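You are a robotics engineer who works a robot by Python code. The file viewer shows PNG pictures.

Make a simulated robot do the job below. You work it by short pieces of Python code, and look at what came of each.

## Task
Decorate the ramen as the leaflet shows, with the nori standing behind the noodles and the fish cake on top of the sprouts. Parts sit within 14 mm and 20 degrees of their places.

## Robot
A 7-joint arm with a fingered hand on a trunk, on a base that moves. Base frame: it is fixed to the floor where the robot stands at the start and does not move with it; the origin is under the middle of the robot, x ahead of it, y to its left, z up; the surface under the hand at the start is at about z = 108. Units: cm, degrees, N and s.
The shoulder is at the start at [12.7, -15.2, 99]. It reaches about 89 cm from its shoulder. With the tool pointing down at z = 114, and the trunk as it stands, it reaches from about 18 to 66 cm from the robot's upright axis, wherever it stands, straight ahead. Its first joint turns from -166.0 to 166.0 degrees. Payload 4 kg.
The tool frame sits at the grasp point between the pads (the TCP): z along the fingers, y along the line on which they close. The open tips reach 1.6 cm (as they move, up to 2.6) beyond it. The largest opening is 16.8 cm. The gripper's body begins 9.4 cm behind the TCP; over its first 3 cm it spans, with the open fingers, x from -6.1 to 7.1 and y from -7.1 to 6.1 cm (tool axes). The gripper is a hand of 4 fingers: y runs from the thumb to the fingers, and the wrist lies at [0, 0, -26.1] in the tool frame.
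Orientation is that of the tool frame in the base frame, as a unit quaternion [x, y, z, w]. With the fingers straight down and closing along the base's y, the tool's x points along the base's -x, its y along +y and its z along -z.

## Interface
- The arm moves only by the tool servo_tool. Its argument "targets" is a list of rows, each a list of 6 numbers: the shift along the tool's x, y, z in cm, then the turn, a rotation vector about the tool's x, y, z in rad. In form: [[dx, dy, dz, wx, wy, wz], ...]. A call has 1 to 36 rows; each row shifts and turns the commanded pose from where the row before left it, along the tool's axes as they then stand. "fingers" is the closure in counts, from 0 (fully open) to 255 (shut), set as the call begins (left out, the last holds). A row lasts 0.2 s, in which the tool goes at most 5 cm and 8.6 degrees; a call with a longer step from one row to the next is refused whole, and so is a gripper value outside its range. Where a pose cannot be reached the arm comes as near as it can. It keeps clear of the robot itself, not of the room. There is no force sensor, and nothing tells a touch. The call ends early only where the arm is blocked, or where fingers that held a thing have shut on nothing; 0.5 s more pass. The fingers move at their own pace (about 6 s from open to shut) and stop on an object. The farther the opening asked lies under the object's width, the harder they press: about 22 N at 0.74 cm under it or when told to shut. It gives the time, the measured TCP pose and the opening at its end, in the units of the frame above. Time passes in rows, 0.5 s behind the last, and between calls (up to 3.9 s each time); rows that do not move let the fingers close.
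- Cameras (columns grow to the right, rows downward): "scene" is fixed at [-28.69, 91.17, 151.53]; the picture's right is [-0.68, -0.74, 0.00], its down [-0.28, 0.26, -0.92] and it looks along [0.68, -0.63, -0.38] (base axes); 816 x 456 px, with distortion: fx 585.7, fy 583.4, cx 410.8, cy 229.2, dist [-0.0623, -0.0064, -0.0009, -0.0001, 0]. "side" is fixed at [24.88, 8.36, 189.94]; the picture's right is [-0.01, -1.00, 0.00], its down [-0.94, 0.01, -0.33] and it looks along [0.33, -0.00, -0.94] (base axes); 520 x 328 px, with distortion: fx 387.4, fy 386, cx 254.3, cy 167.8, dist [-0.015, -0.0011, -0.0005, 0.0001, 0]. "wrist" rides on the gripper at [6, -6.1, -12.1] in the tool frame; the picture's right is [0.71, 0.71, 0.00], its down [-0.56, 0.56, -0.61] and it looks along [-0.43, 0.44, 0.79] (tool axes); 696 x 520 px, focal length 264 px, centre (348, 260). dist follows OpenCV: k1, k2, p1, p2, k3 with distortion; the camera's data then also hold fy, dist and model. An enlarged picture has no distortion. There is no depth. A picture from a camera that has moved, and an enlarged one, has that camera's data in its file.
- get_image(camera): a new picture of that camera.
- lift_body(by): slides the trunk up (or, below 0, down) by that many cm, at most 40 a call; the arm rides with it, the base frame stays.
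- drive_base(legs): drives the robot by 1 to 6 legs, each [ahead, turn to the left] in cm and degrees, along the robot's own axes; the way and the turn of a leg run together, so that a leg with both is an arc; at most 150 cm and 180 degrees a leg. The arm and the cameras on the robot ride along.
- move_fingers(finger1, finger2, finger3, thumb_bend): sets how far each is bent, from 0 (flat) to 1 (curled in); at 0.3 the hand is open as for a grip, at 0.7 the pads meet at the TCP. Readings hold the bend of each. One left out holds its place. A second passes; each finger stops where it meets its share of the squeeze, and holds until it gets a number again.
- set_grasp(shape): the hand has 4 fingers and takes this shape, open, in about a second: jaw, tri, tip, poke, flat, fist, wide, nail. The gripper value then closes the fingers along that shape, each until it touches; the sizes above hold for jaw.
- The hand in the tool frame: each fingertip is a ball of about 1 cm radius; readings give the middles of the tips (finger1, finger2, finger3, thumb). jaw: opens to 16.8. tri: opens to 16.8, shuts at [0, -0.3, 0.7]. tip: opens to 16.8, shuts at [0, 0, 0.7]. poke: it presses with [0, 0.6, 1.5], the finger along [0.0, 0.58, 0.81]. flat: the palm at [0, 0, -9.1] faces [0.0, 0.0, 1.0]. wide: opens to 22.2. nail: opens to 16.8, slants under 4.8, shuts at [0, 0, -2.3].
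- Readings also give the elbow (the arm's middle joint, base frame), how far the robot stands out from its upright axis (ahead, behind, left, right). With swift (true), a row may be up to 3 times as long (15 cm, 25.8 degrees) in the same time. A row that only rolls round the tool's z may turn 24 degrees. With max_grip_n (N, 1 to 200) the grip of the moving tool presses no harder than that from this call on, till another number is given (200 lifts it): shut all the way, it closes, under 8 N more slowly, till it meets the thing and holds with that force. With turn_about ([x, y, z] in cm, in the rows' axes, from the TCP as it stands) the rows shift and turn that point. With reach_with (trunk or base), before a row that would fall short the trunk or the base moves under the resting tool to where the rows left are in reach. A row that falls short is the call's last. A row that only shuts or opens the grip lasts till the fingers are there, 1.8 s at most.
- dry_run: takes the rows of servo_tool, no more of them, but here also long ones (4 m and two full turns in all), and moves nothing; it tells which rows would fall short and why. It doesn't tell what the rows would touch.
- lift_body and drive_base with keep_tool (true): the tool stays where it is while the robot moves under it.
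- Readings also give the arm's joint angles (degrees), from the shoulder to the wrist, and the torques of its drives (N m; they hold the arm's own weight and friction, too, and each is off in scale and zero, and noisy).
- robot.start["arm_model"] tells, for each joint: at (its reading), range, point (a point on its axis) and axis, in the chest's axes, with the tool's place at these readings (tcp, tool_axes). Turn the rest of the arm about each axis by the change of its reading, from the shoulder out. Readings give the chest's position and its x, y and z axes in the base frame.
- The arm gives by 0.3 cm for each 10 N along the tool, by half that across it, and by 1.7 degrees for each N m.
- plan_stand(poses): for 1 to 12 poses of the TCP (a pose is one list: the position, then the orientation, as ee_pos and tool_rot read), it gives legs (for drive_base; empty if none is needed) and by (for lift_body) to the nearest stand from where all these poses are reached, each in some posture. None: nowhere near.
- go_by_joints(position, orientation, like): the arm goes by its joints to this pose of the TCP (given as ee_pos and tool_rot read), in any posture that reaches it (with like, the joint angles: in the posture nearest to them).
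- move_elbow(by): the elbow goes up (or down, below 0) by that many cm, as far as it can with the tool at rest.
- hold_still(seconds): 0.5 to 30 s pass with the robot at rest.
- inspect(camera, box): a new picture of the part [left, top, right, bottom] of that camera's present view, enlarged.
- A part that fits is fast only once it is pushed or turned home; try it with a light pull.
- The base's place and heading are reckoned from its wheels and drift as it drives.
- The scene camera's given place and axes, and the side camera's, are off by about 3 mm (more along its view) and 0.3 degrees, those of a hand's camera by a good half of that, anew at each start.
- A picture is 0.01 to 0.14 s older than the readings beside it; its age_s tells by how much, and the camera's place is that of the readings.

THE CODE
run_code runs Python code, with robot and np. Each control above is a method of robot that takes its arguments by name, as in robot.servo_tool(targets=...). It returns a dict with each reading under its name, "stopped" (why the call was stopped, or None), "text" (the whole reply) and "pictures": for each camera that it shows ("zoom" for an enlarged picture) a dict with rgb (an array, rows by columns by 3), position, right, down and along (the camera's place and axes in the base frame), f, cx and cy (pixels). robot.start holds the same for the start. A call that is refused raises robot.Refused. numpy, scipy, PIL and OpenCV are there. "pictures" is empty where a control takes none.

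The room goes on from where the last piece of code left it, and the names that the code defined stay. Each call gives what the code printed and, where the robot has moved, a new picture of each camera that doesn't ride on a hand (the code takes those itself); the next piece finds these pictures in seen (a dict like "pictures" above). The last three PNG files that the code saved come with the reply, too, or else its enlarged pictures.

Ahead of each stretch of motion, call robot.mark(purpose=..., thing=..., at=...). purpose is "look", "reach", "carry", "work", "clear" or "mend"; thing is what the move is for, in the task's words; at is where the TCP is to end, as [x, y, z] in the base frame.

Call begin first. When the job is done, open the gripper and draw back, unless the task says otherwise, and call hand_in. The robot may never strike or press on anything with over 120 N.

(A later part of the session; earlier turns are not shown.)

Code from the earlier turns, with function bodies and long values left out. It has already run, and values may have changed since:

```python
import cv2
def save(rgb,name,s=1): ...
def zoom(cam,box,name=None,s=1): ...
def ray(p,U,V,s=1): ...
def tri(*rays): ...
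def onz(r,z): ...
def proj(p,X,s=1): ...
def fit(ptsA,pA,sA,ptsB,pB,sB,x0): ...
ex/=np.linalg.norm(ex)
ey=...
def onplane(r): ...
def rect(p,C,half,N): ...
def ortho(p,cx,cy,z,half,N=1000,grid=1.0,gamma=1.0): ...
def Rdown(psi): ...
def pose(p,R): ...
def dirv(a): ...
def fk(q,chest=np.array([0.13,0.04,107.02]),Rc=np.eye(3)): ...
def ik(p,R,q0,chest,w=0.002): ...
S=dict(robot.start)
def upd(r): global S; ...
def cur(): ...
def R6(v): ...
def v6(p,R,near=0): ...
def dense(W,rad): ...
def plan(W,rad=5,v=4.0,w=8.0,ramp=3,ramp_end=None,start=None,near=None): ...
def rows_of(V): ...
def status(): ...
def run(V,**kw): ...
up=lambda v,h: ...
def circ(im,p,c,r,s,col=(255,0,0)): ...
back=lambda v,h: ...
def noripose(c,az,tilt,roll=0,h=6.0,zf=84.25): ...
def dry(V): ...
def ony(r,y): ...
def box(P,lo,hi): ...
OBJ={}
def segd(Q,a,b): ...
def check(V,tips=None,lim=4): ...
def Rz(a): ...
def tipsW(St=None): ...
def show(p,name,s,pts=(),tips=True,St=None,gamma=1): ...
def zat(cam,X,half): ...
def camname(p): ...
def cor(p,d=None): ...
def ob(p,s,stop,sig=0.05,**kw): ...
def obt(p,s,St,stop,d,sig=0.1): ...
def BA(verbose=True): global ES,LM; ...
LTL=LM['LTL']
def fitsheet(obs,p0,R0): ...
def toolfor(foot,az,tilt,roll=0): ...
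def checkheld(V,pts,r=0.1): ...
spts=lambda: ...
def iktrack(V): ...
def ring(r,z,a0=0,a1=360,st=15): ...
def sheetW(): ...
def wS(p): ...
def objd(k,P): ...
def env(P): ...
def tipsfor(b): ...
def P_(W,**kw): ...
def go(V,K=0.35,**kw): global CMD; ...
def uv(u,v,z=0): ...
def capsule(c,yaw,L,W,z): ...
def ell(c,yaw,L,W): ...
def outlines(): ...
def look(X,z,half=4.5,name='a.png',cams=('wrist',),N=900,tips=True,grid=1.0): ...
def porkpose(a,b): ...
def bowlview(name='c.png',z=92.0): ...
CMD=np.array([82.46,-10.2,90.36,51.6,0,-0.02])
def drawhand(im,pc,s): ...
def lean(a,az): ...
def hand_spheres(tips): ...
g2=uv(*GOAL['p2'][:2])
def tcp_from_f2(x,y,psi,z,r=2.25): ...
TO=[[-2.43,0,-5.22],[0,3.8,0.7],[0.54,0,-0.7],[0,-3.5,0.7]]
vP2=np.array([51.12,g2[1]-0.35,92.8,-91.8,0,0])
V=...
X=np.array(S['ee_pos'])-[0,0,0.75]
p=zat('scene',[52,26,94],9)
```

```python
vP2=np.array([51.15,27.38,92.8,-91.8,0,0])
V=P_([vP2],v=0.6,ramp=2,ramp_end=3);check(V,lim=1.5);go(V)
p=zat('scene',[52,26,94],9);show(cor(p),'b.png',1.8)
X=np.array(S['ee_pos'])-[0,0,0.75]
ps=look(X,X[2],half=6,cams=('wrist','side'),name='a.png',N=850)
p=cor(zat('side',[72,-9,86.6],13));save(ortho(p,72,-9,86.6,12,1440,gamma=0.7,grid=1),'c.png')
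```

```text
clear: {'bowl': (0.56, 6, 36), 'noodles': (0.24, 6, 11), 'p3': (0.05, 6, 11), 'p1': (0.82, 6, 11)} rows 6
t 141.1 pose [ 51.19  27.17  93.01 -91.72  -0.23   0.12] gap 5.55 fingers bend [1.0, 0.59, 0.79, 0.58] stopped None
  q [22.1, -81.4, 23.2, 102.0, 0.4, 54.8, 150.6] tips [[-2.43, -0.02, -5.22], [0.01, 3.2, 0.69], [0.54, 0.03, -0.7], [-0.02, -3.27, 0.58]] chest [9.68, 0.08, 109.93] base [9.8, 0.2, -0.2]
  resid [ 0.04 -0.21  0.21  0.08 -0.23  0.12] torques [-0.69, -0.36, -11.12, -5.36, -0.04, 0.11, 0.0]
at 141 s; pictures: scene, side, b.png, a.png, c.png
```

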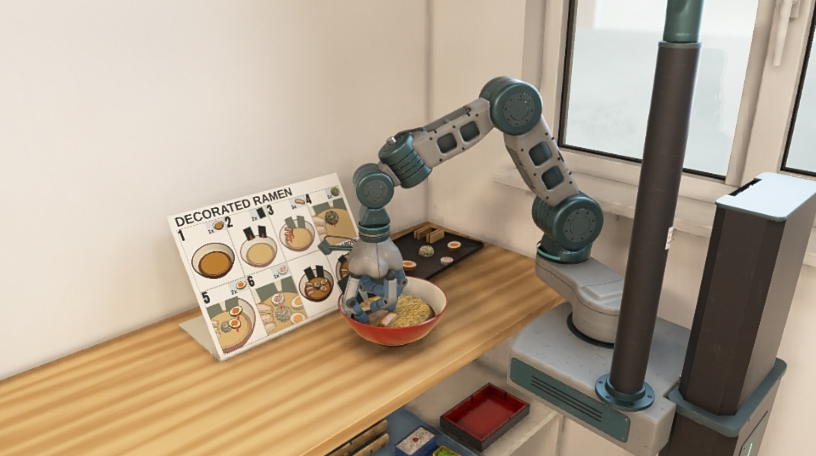

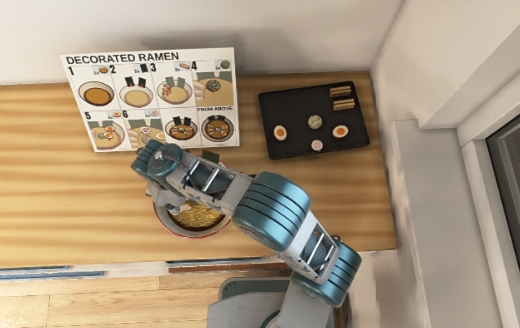

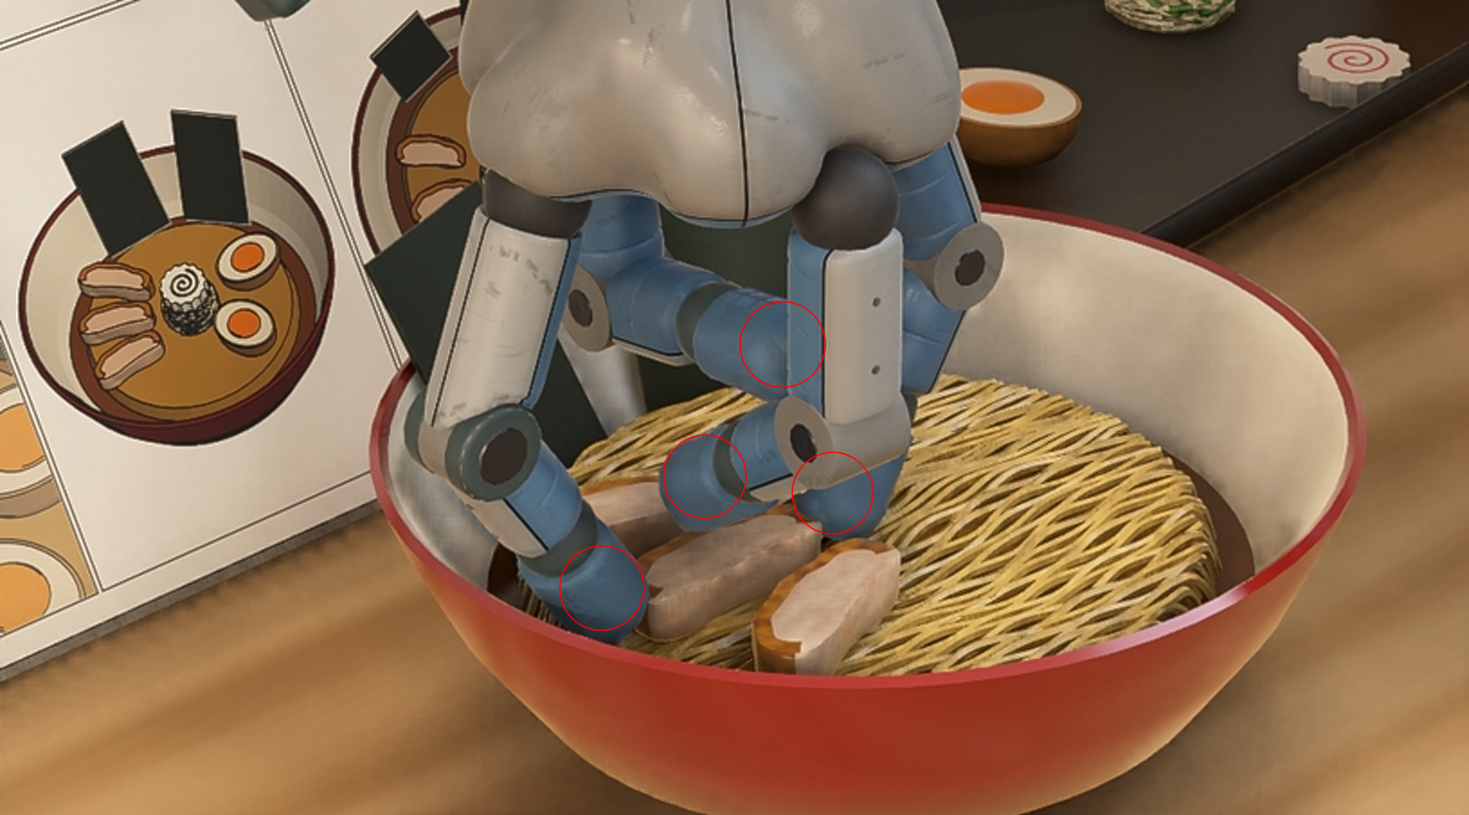

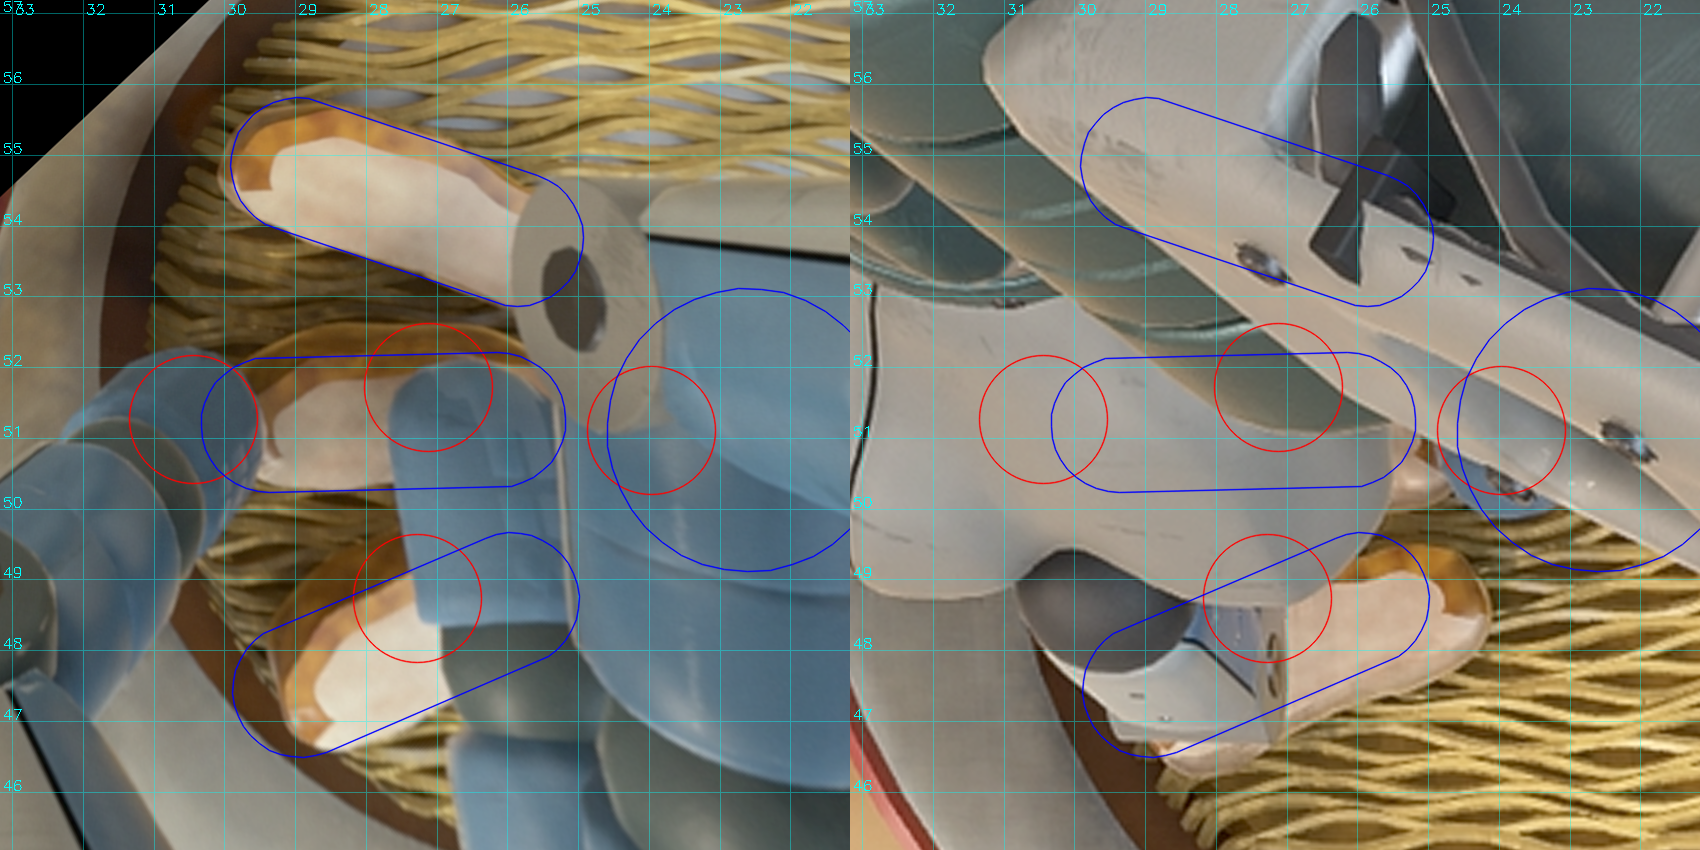

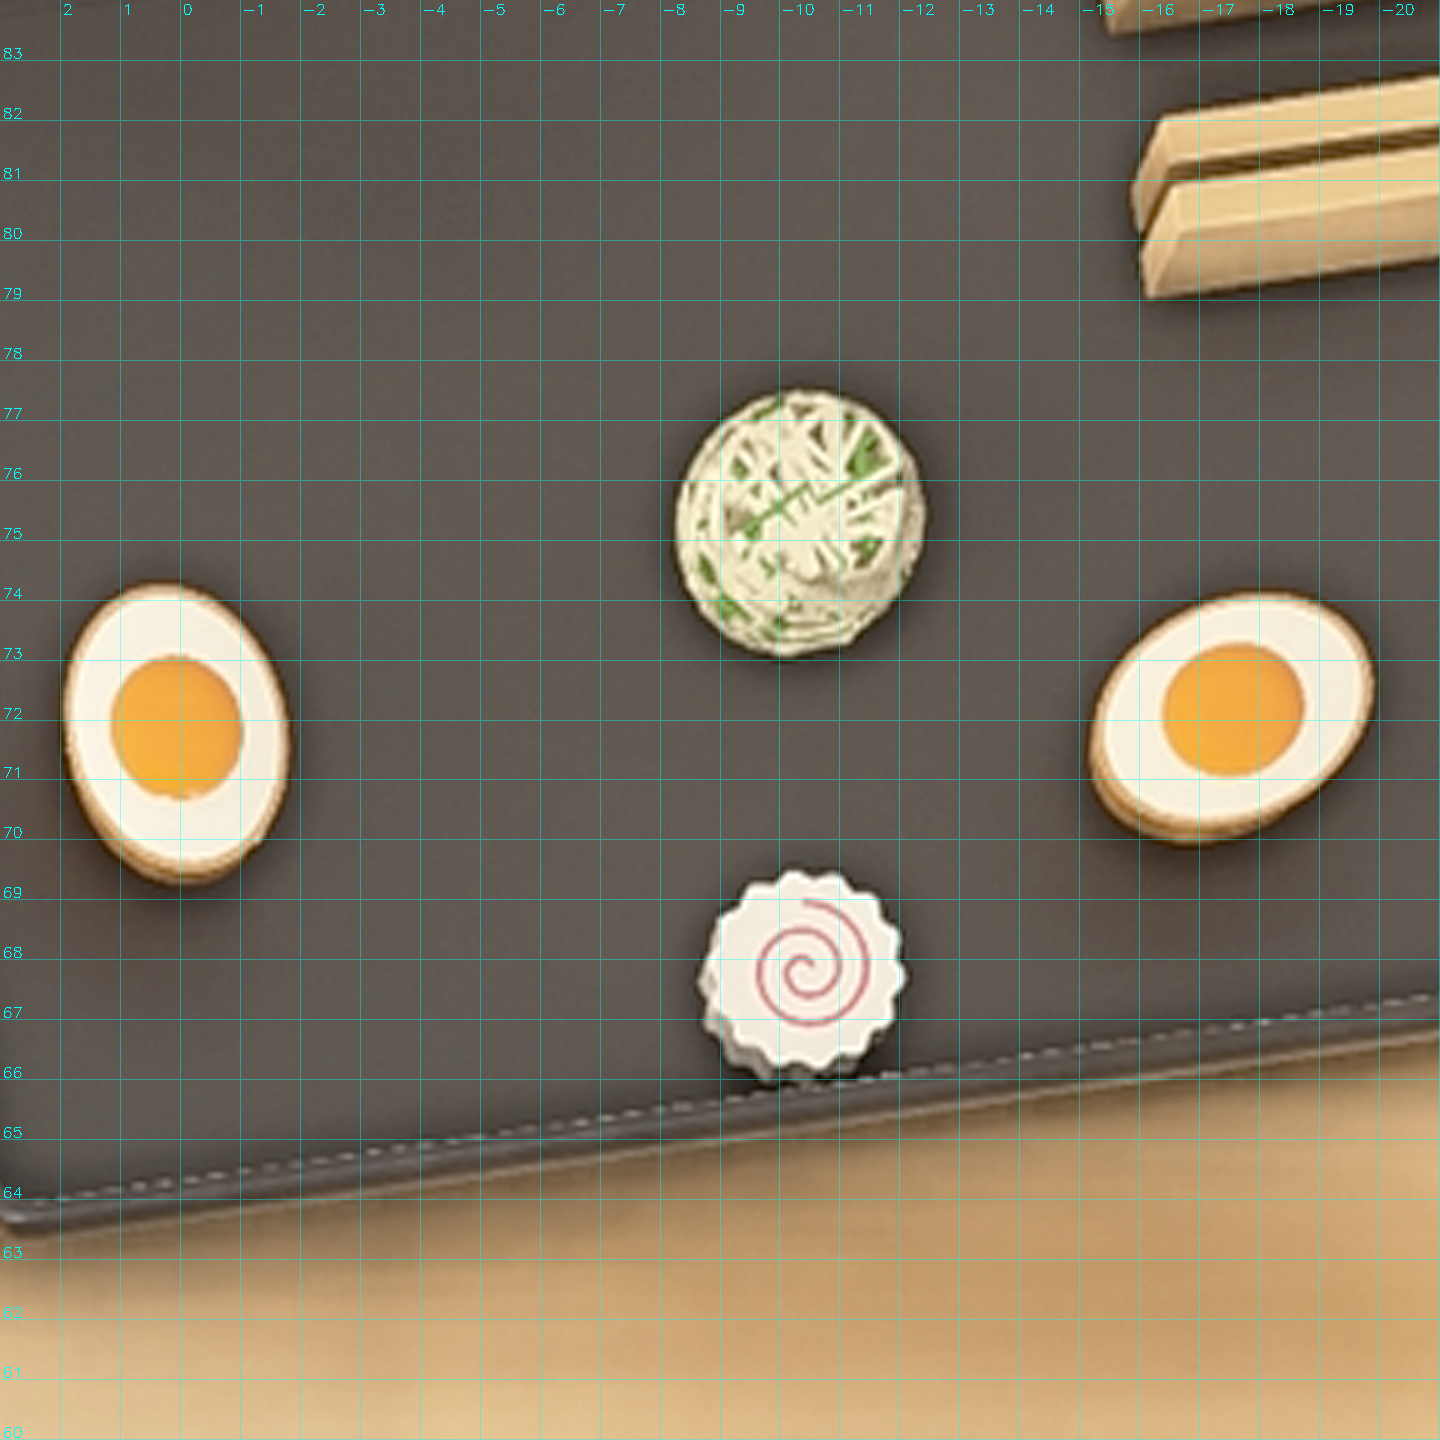

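```python
def rect(cam,u0,v0,u1,v1,ppc=90):
    C=LTL+ex*(u0+u1)/2+ey*(v0+v1)/2
    p=cor(zat(cam,C,max(u1-u0,v1-v0)*0.62))
    U,Vv=np.meshgrid(np.arange(u0,u1,1/ppc),np.arange(v0,v1,1/ppc))
    X=LTL+U.reshape(-1,1)*ex+Vv.reshape(-1,1)*ey
    q=proj(p,X).reshape(*U.shape,2).astype(np.float32)-.5
    return cv2.remap(p['rgb'].astype(np.uint8),q[...,0],q[...,1],cv2.INTER_CUBIC)
save(np.hstack([rect('side',31,3.5,42,17,75),rect('scene',31,3.5,42,17,75)]),'a.png')
save(rect('scene',0.5,16.5,21.5,30,80),'b.png')
p=zat('scene',[75.44,-10.25,86.6],3.2);pc=cor(p)
pts=[np.array([75.44,-10.25,z])+r*dirv(a) for z,r in((85.56,1.95),(86.66,1.95),(87.6,1.3)) for a in (46,136,226)]
show(pc,'c.png',1.8,pts=pts,tips=False,gamma=0.8)
```

```text
at 141 s; pictures: a.png, b.png, c.png
```

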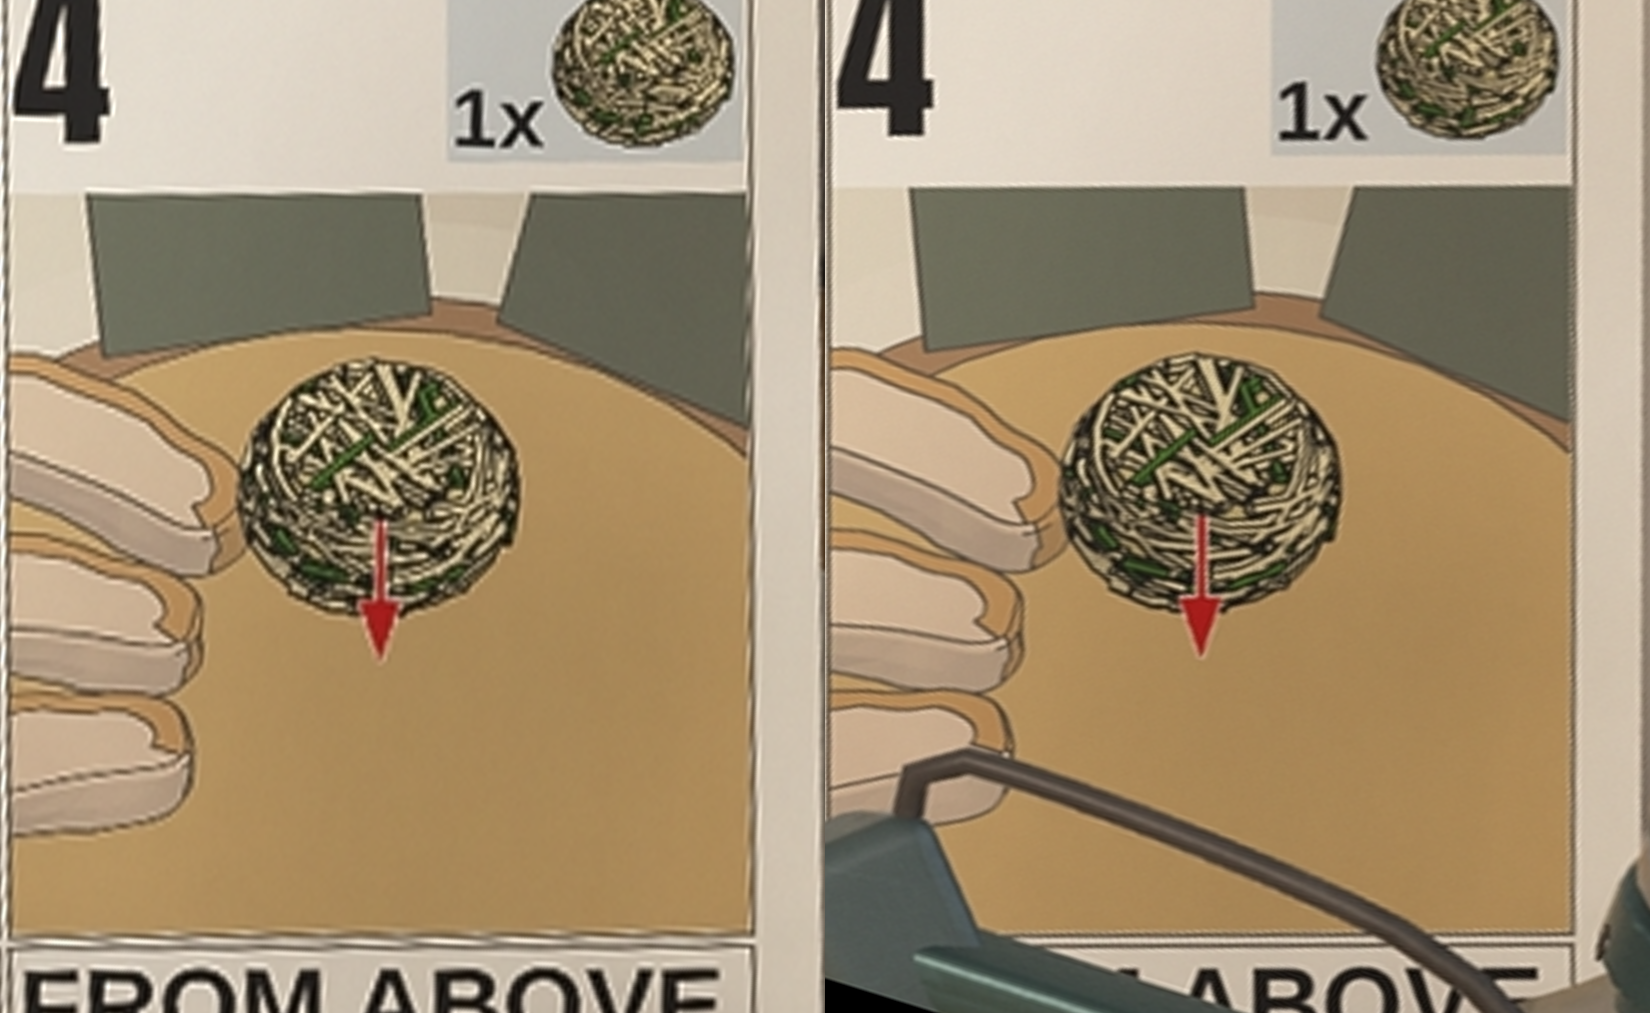

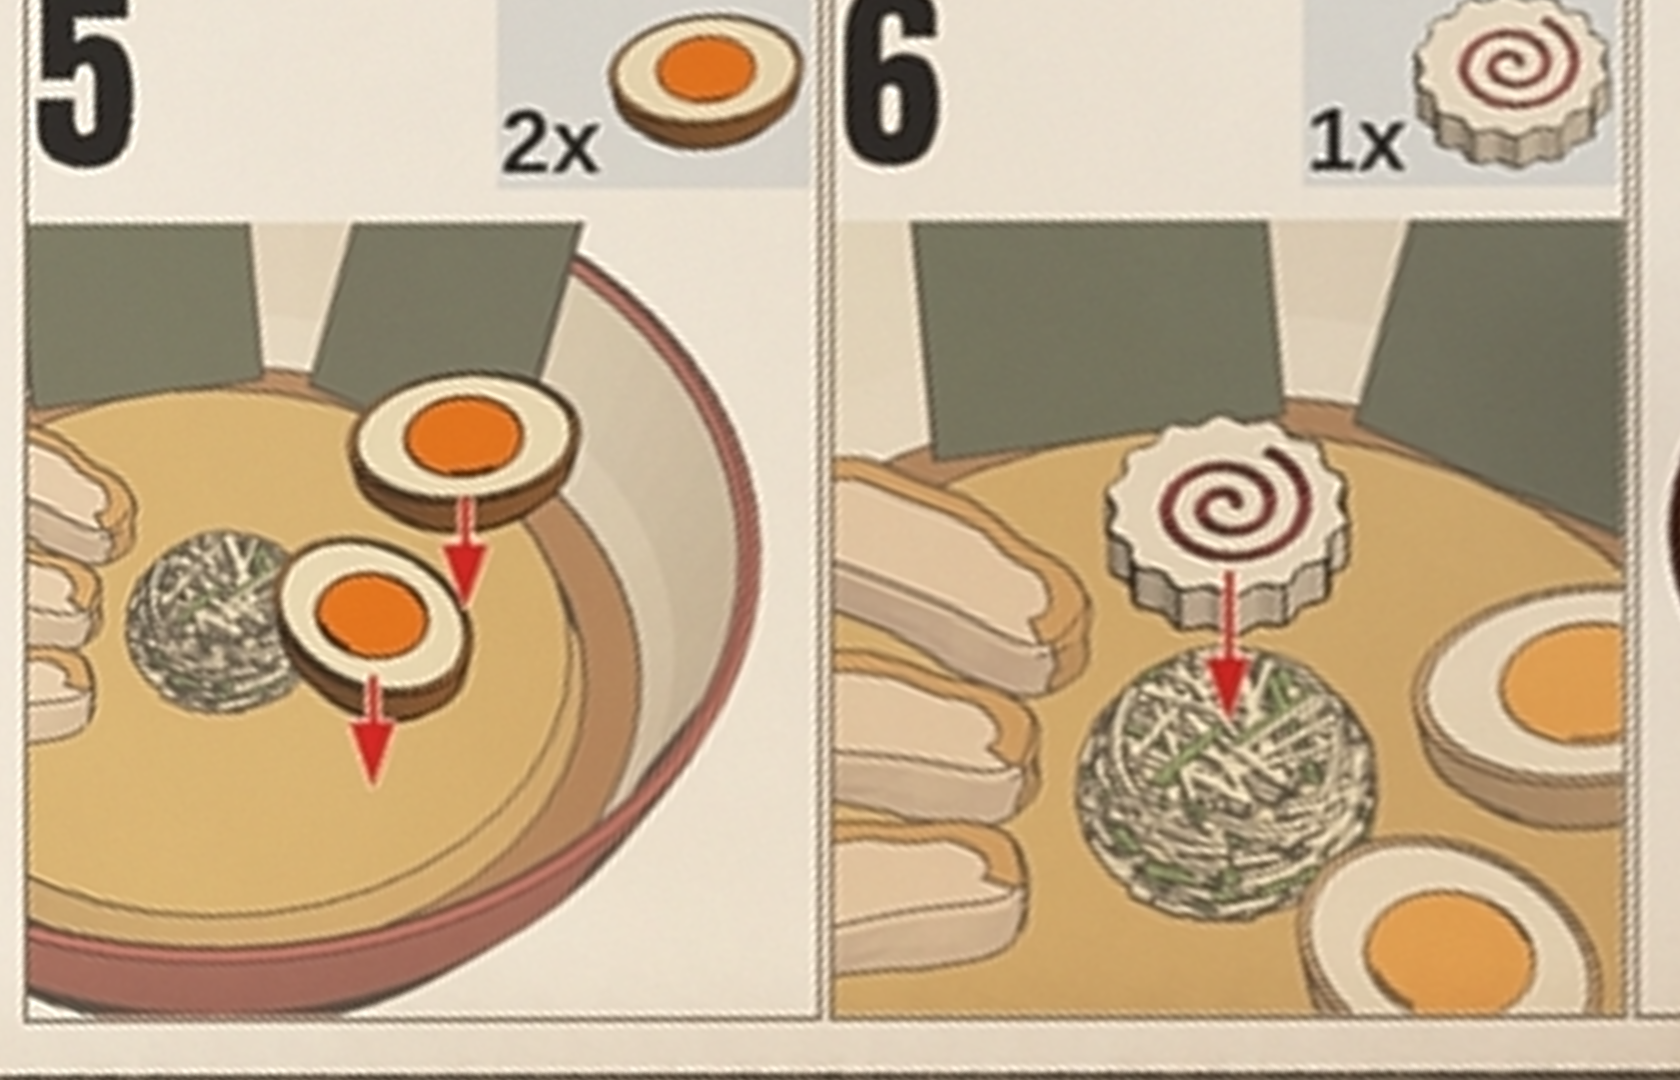

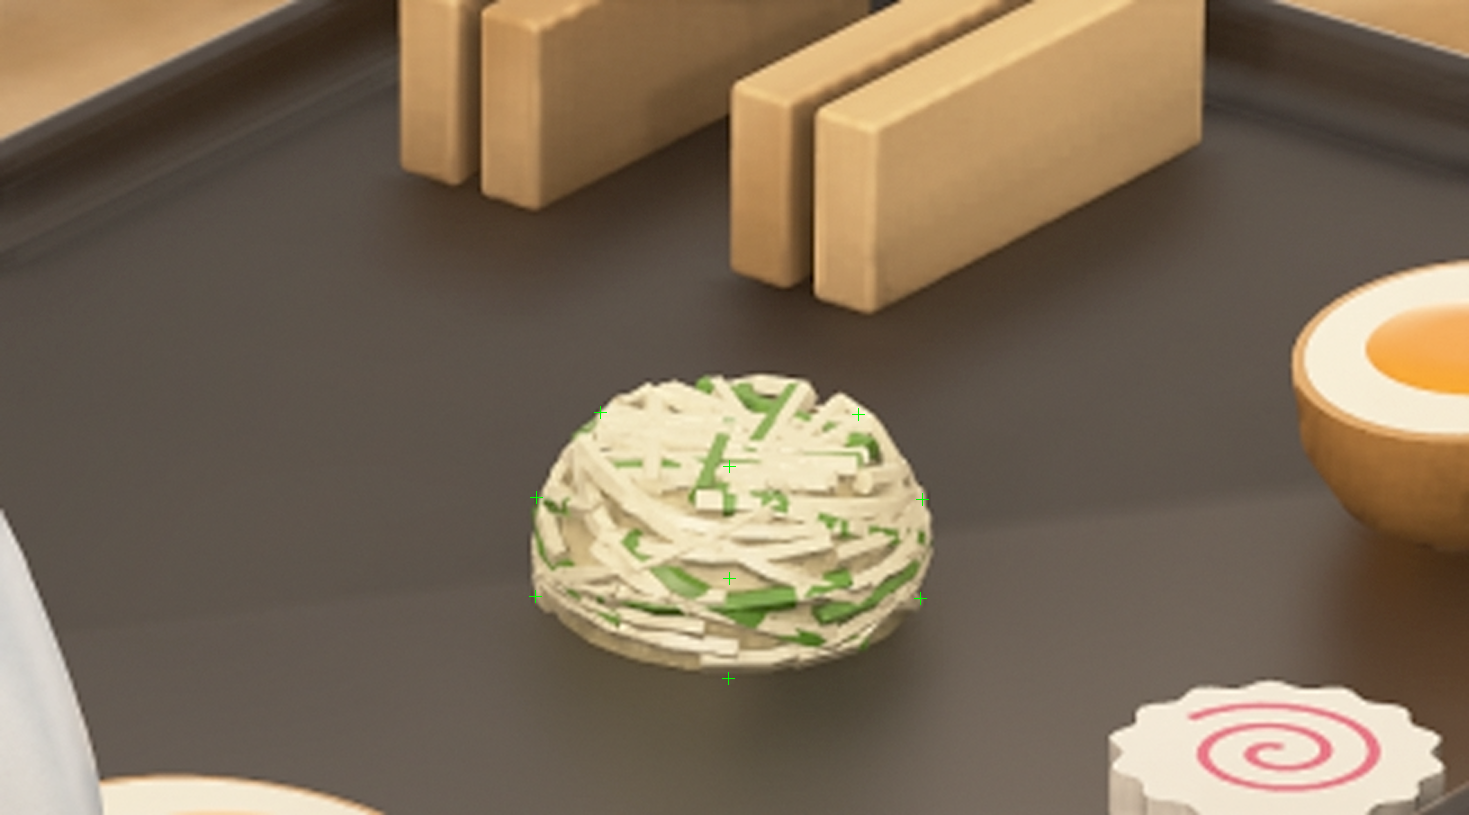

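```python
robot.mark(purpose='clear',thing='pork slice',at=[51.1,26.5,98.0])
upd(robot.move_fingers(finger2=0.575,thumb_bend=0.581,finger3=0.84));status();print(S['joint torques'])
p=zat('scene',[52,26,94],9);show(cor(p),'b.png',1.8)
gS=np.array([75.42,-10.27,87.39,-18,0,0])
V=P_([CMD+[0,-0.25,2.5,0,0,0],np.array([51.5,24,98,-86,0,0]),np.array([56,8,98,-60,0,0]),np.array([71,-7,95,-25,0,0]),up(gS,5.5),up(gS,3.2)],w=8,v=4,rad=4,ramp=4,ramp_end=3)
check(V);print(V[:5,:3]-V[0,:3])
```

```text
t 142.4 pose [ 51.18  27.34  92.78 -91.6   -0.23   0.12] gap 5.75 fingers bend [1.0, 0.57, 0.82, 0.58] stopped None
  q [22.1, -81.4, 23.3, 102.1, 0.4, 54.6, 150.6] tips [[-2.36, -0.03, -5.21], [0.03, 3.68, 0.74], [0.98, 0.01, -1.39], [-0.01, -3.49, 0.75]] chest [9.68, 0.1, 109.92] base [9.8, 0.2, -0.2]
[-0.31, -0.05, -11.86, -6.28, 0.08, 0.03, 0.0]
clear: {'table': (3.32, 17, 33), 'bowl': (0.49, 0, 35), 'noodles': (0.27, 0, 11), 'spr': (1.8, 17, 33), 'fish': (3.36, 17, 33), 'p3': (0.45, 0, 11), 'p1': (1.19, 0, 11)} rows 17
[[ 0.    0.    0.  ]
 [ 0.   -0.08  0.65]
 [ 0.04 -0.54  2.18]
 [ 0.22 -2.15  4.09]
 [ 0.94 -5.39  5.05]]
at 142 s; pictures: scene, side, b.png
```

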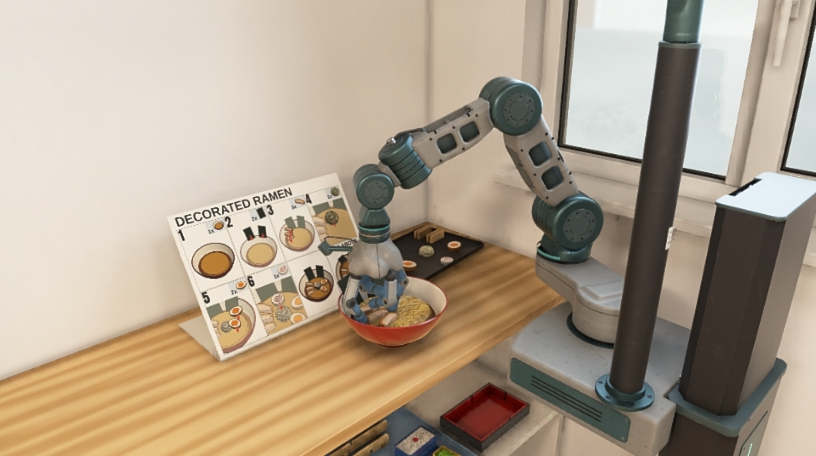

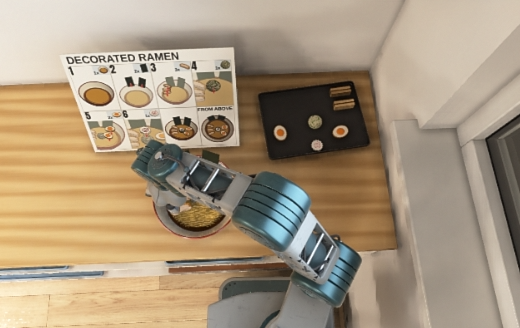

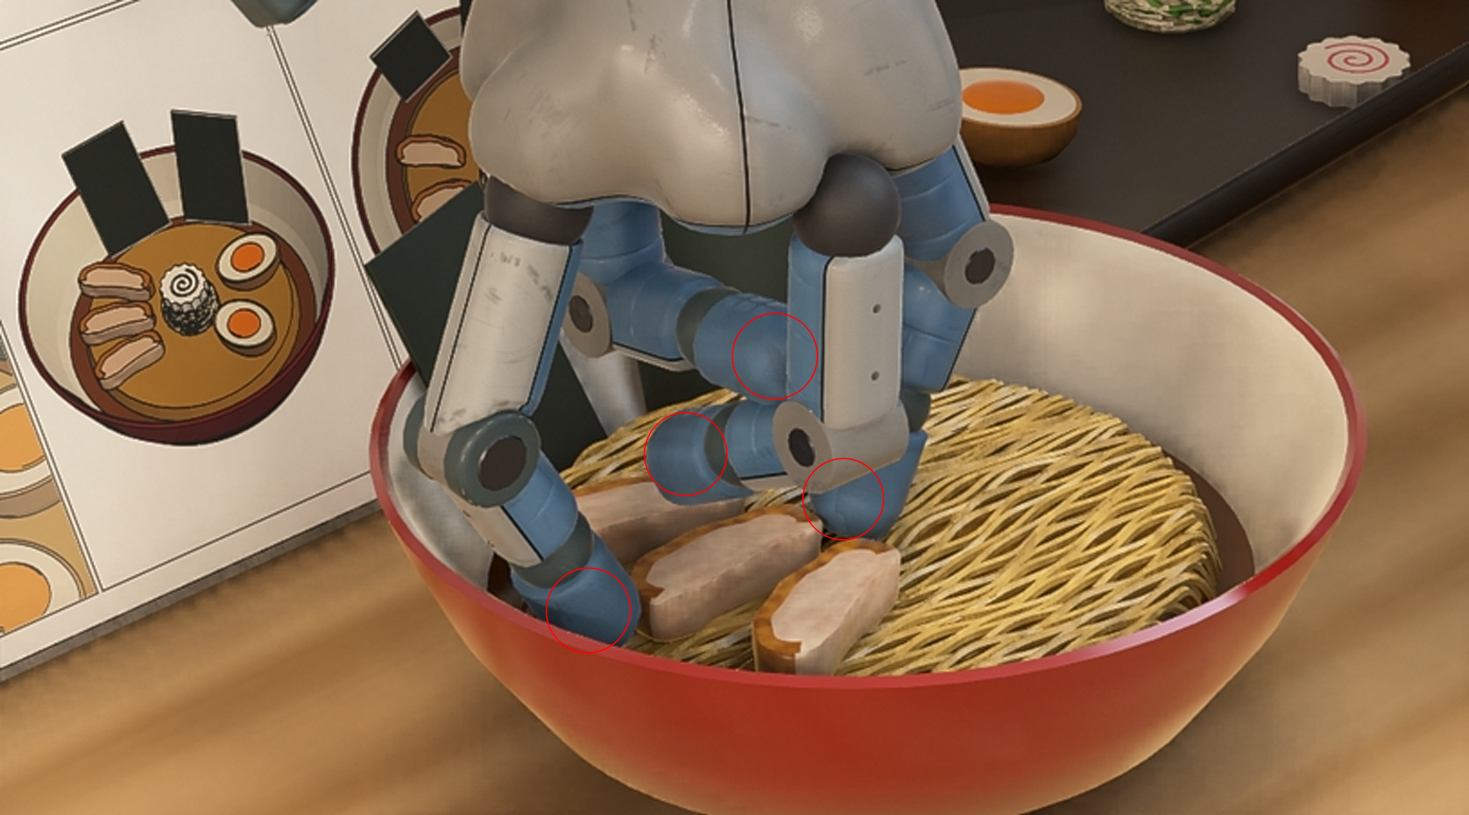

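```python
CMD=np.array([51.16,27.36,92.79,-91.7,-0.1,0.05])
OBJ['p2']=(np.array([51.2,27.3,91.6]),Rz(1),np.array([0.95,2.55,0.55]))
V=P_([CMD+[0,-0.15,2.5,0,0,0],np.array([51.5,24,98,-86,0,0]),np.array([56,8,98,-60,0,0]),np.array([71,-7,95,-25,0,0]),up(gS,5.5),up(gS,2.8)],w=8,v=4,rad=3.5,ramp=4.5,ramp_end=3)
check(V)
robot.mark(purpose='reach',thing='sprouts',at=[float(x) for x in gS[:3]])
go(V)
ps=look([75.4,-10.3,86.4],86.4,half=5,cams=('wrist','side'),name='a.png',N=850)
p=zat('scene',[75.4,-10.3,89],7);show(cor(p),'b.png',1.8,gamma=0.7)
bowlview('c.png',92.2)
```

```text
clear: {'table': (2.92, 17, 33), 'bowl': (0.4, 0, 35), 'noodles': (0.18, 0, 11), 'spr': (1.47, 17, 33), 'fish': (3.06, 17, 33), 'p3': (0.4, 0, 11), 'p1': (1.14, 0, 11), 'p2': (0.01, 1, 33)} rows 17
t 146.4 pose [ 75.3  -10.25  90.13 -18.14   0.13  -0.19] gap 5.76 fingers bend [1.0, 0.57, 0.83, 0.58] stopped None
  q [44.1, -45.4, 44.0, 73.8, -0.6, 62.4, 20.0] tips [[-2.27, -0.03, -5.32], [0.03, 3.68, 0.74], [1.2, -0.05, -1.6], [-0.01, -3.49, 0.75]] chest [9.68, 0.08, 109.95] base [9.8, 0.2, -0.2]
  resid [-0.12  0.02 -0.06 -0.14  0.13 -0.19] torques [0.19, -0.56, -15.48, -6.45, -0.13, -0.02, 0.02]
at 146 s; pictures: scene, side, a.png, b.png, c.png
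```

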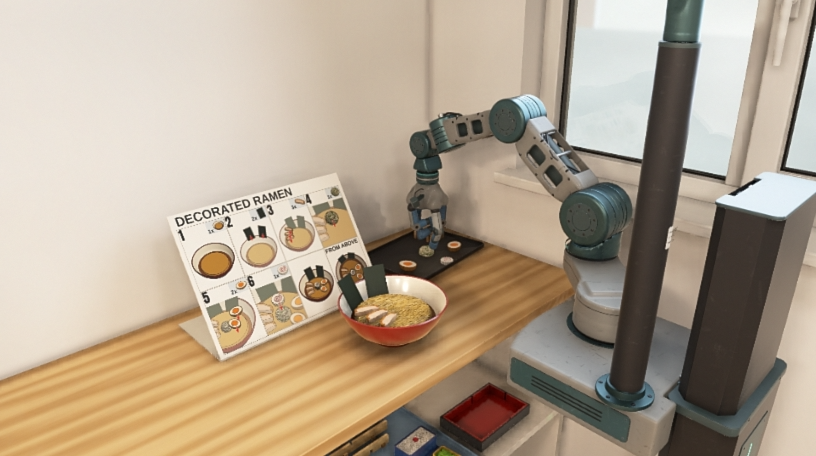

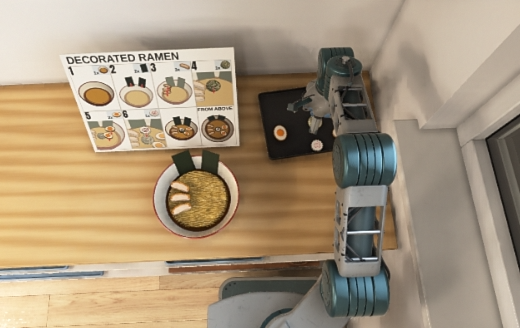

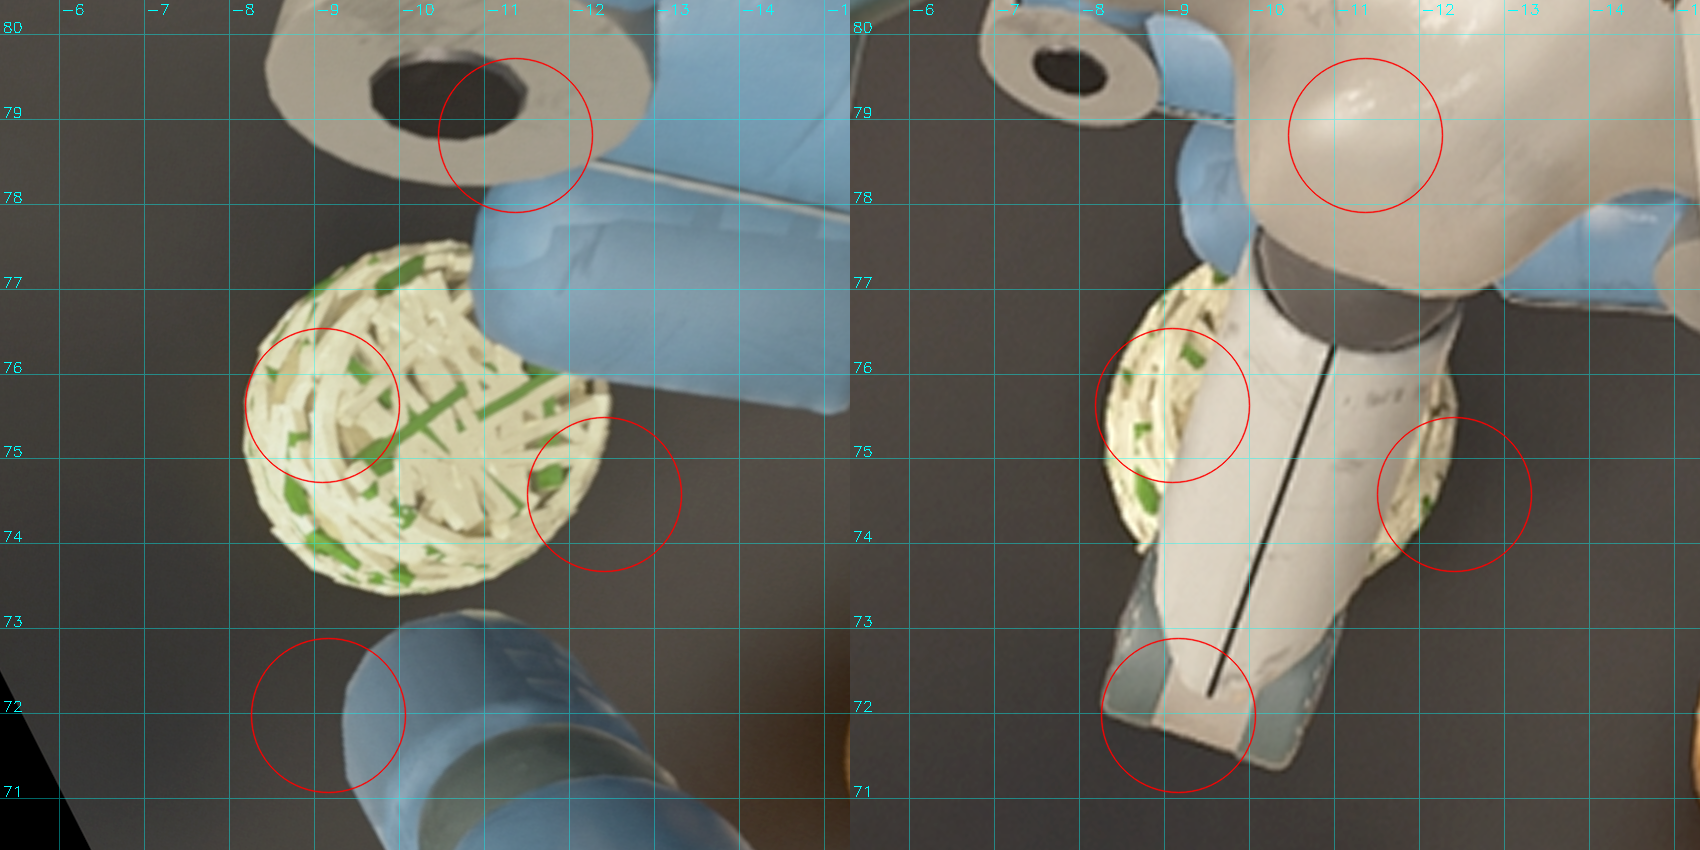

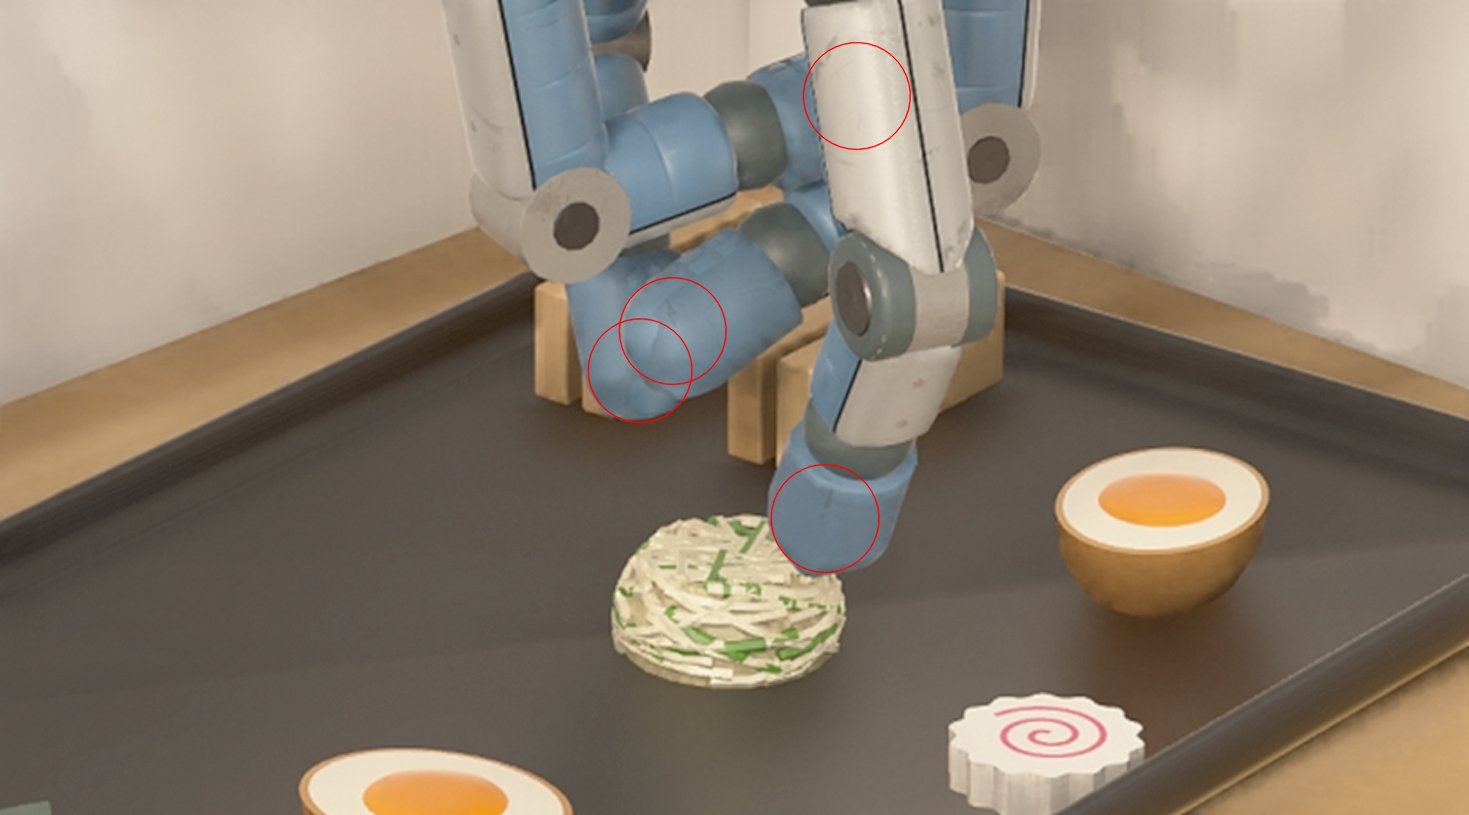

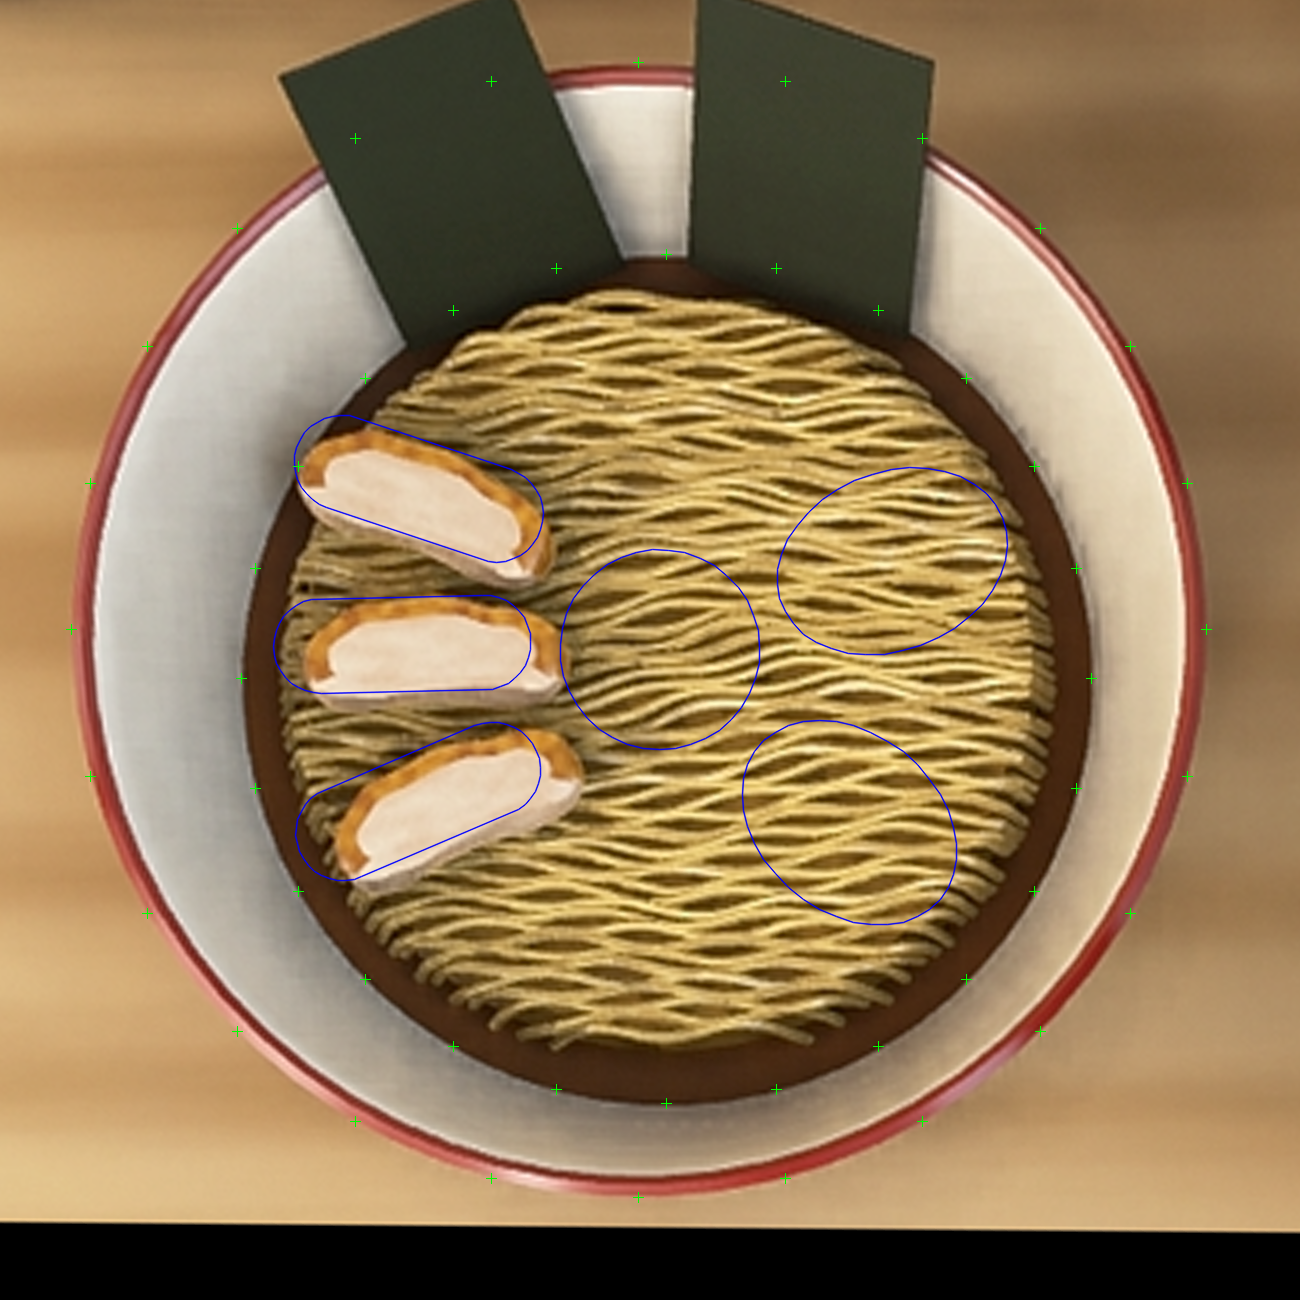

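```python
gS=np.array([75.48,-10.3,87.40,-18,0,0])
V=P_([up(gS,1.5),gS],v=0.9,ramp=2,ramp_end=3,rad=0.5);check(V,lim=2);go(V)
upd(robot.move_fingers(finger2=0.638,thumb_bend=0.627));status();print(S['joint torques'])
ps=look([75.4,-10.3,86.5],86.5,half=5,cams=('wrist','side'),name='a.png',N=850)
p=zat('scene',[75.4,-10.3,89],7);show(cor(p),'b.png',1.8,gamma=0.7)
```

```text
clear: {'table': (0.13, 6, 33), 'spr': (0.47, 6, 33), 'fish': (1.57, 6, 34)} rows 6
t 147.8 pose [ 75.41 -10.45  87.48 -18.14   0.13  -0.19] gap 5.76 fingers bend [1.0, 0.57, 0.83, 0.58] stopped None
  q [44.1, -45.2, 46.7, 74.6, -0.5, 58.9, 19.8] tips [[-2.27, -0.03, -5.32], [0.03, 3.68, 0.74], [1.2, -0.05, -1.6], [-0.01, -3.49, 0.75]] chest [9.68, 0.08, 109.95] base [9.8, 0.2, -0.2]
  resid [-0.07 -0.15  0.08 -0.14  0.13 -0.19] torques [-0.24, 0.17, -15.24, -6.73, 0.0, 0.0, 0.0]
t 149.1 pose [ 75.43 -10.46  87.48 -18.14   0.13  -0.19] gap 5.4 fingers bend [1.0, 0.61, 0.83, 0.62] stopped None
  q [44.1, -45.2, 46.7, 74.5, -0.5, 58.9, 19.8] tips [[-2.27, -0.03, -5.32], [0.02, 2.86, 0.74], [1.2, -0.05, -1.6], [0.06, -2.62, 0.72]] chest [9.69, 0.08, 109.95] base [9.8, 0.2, -0.2]
[-0.41, -0.05, -15.73, -6.58, -0.01, 0.14, -0.02]
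at 149 s; pictures: scene, side, a.png, b.png
```

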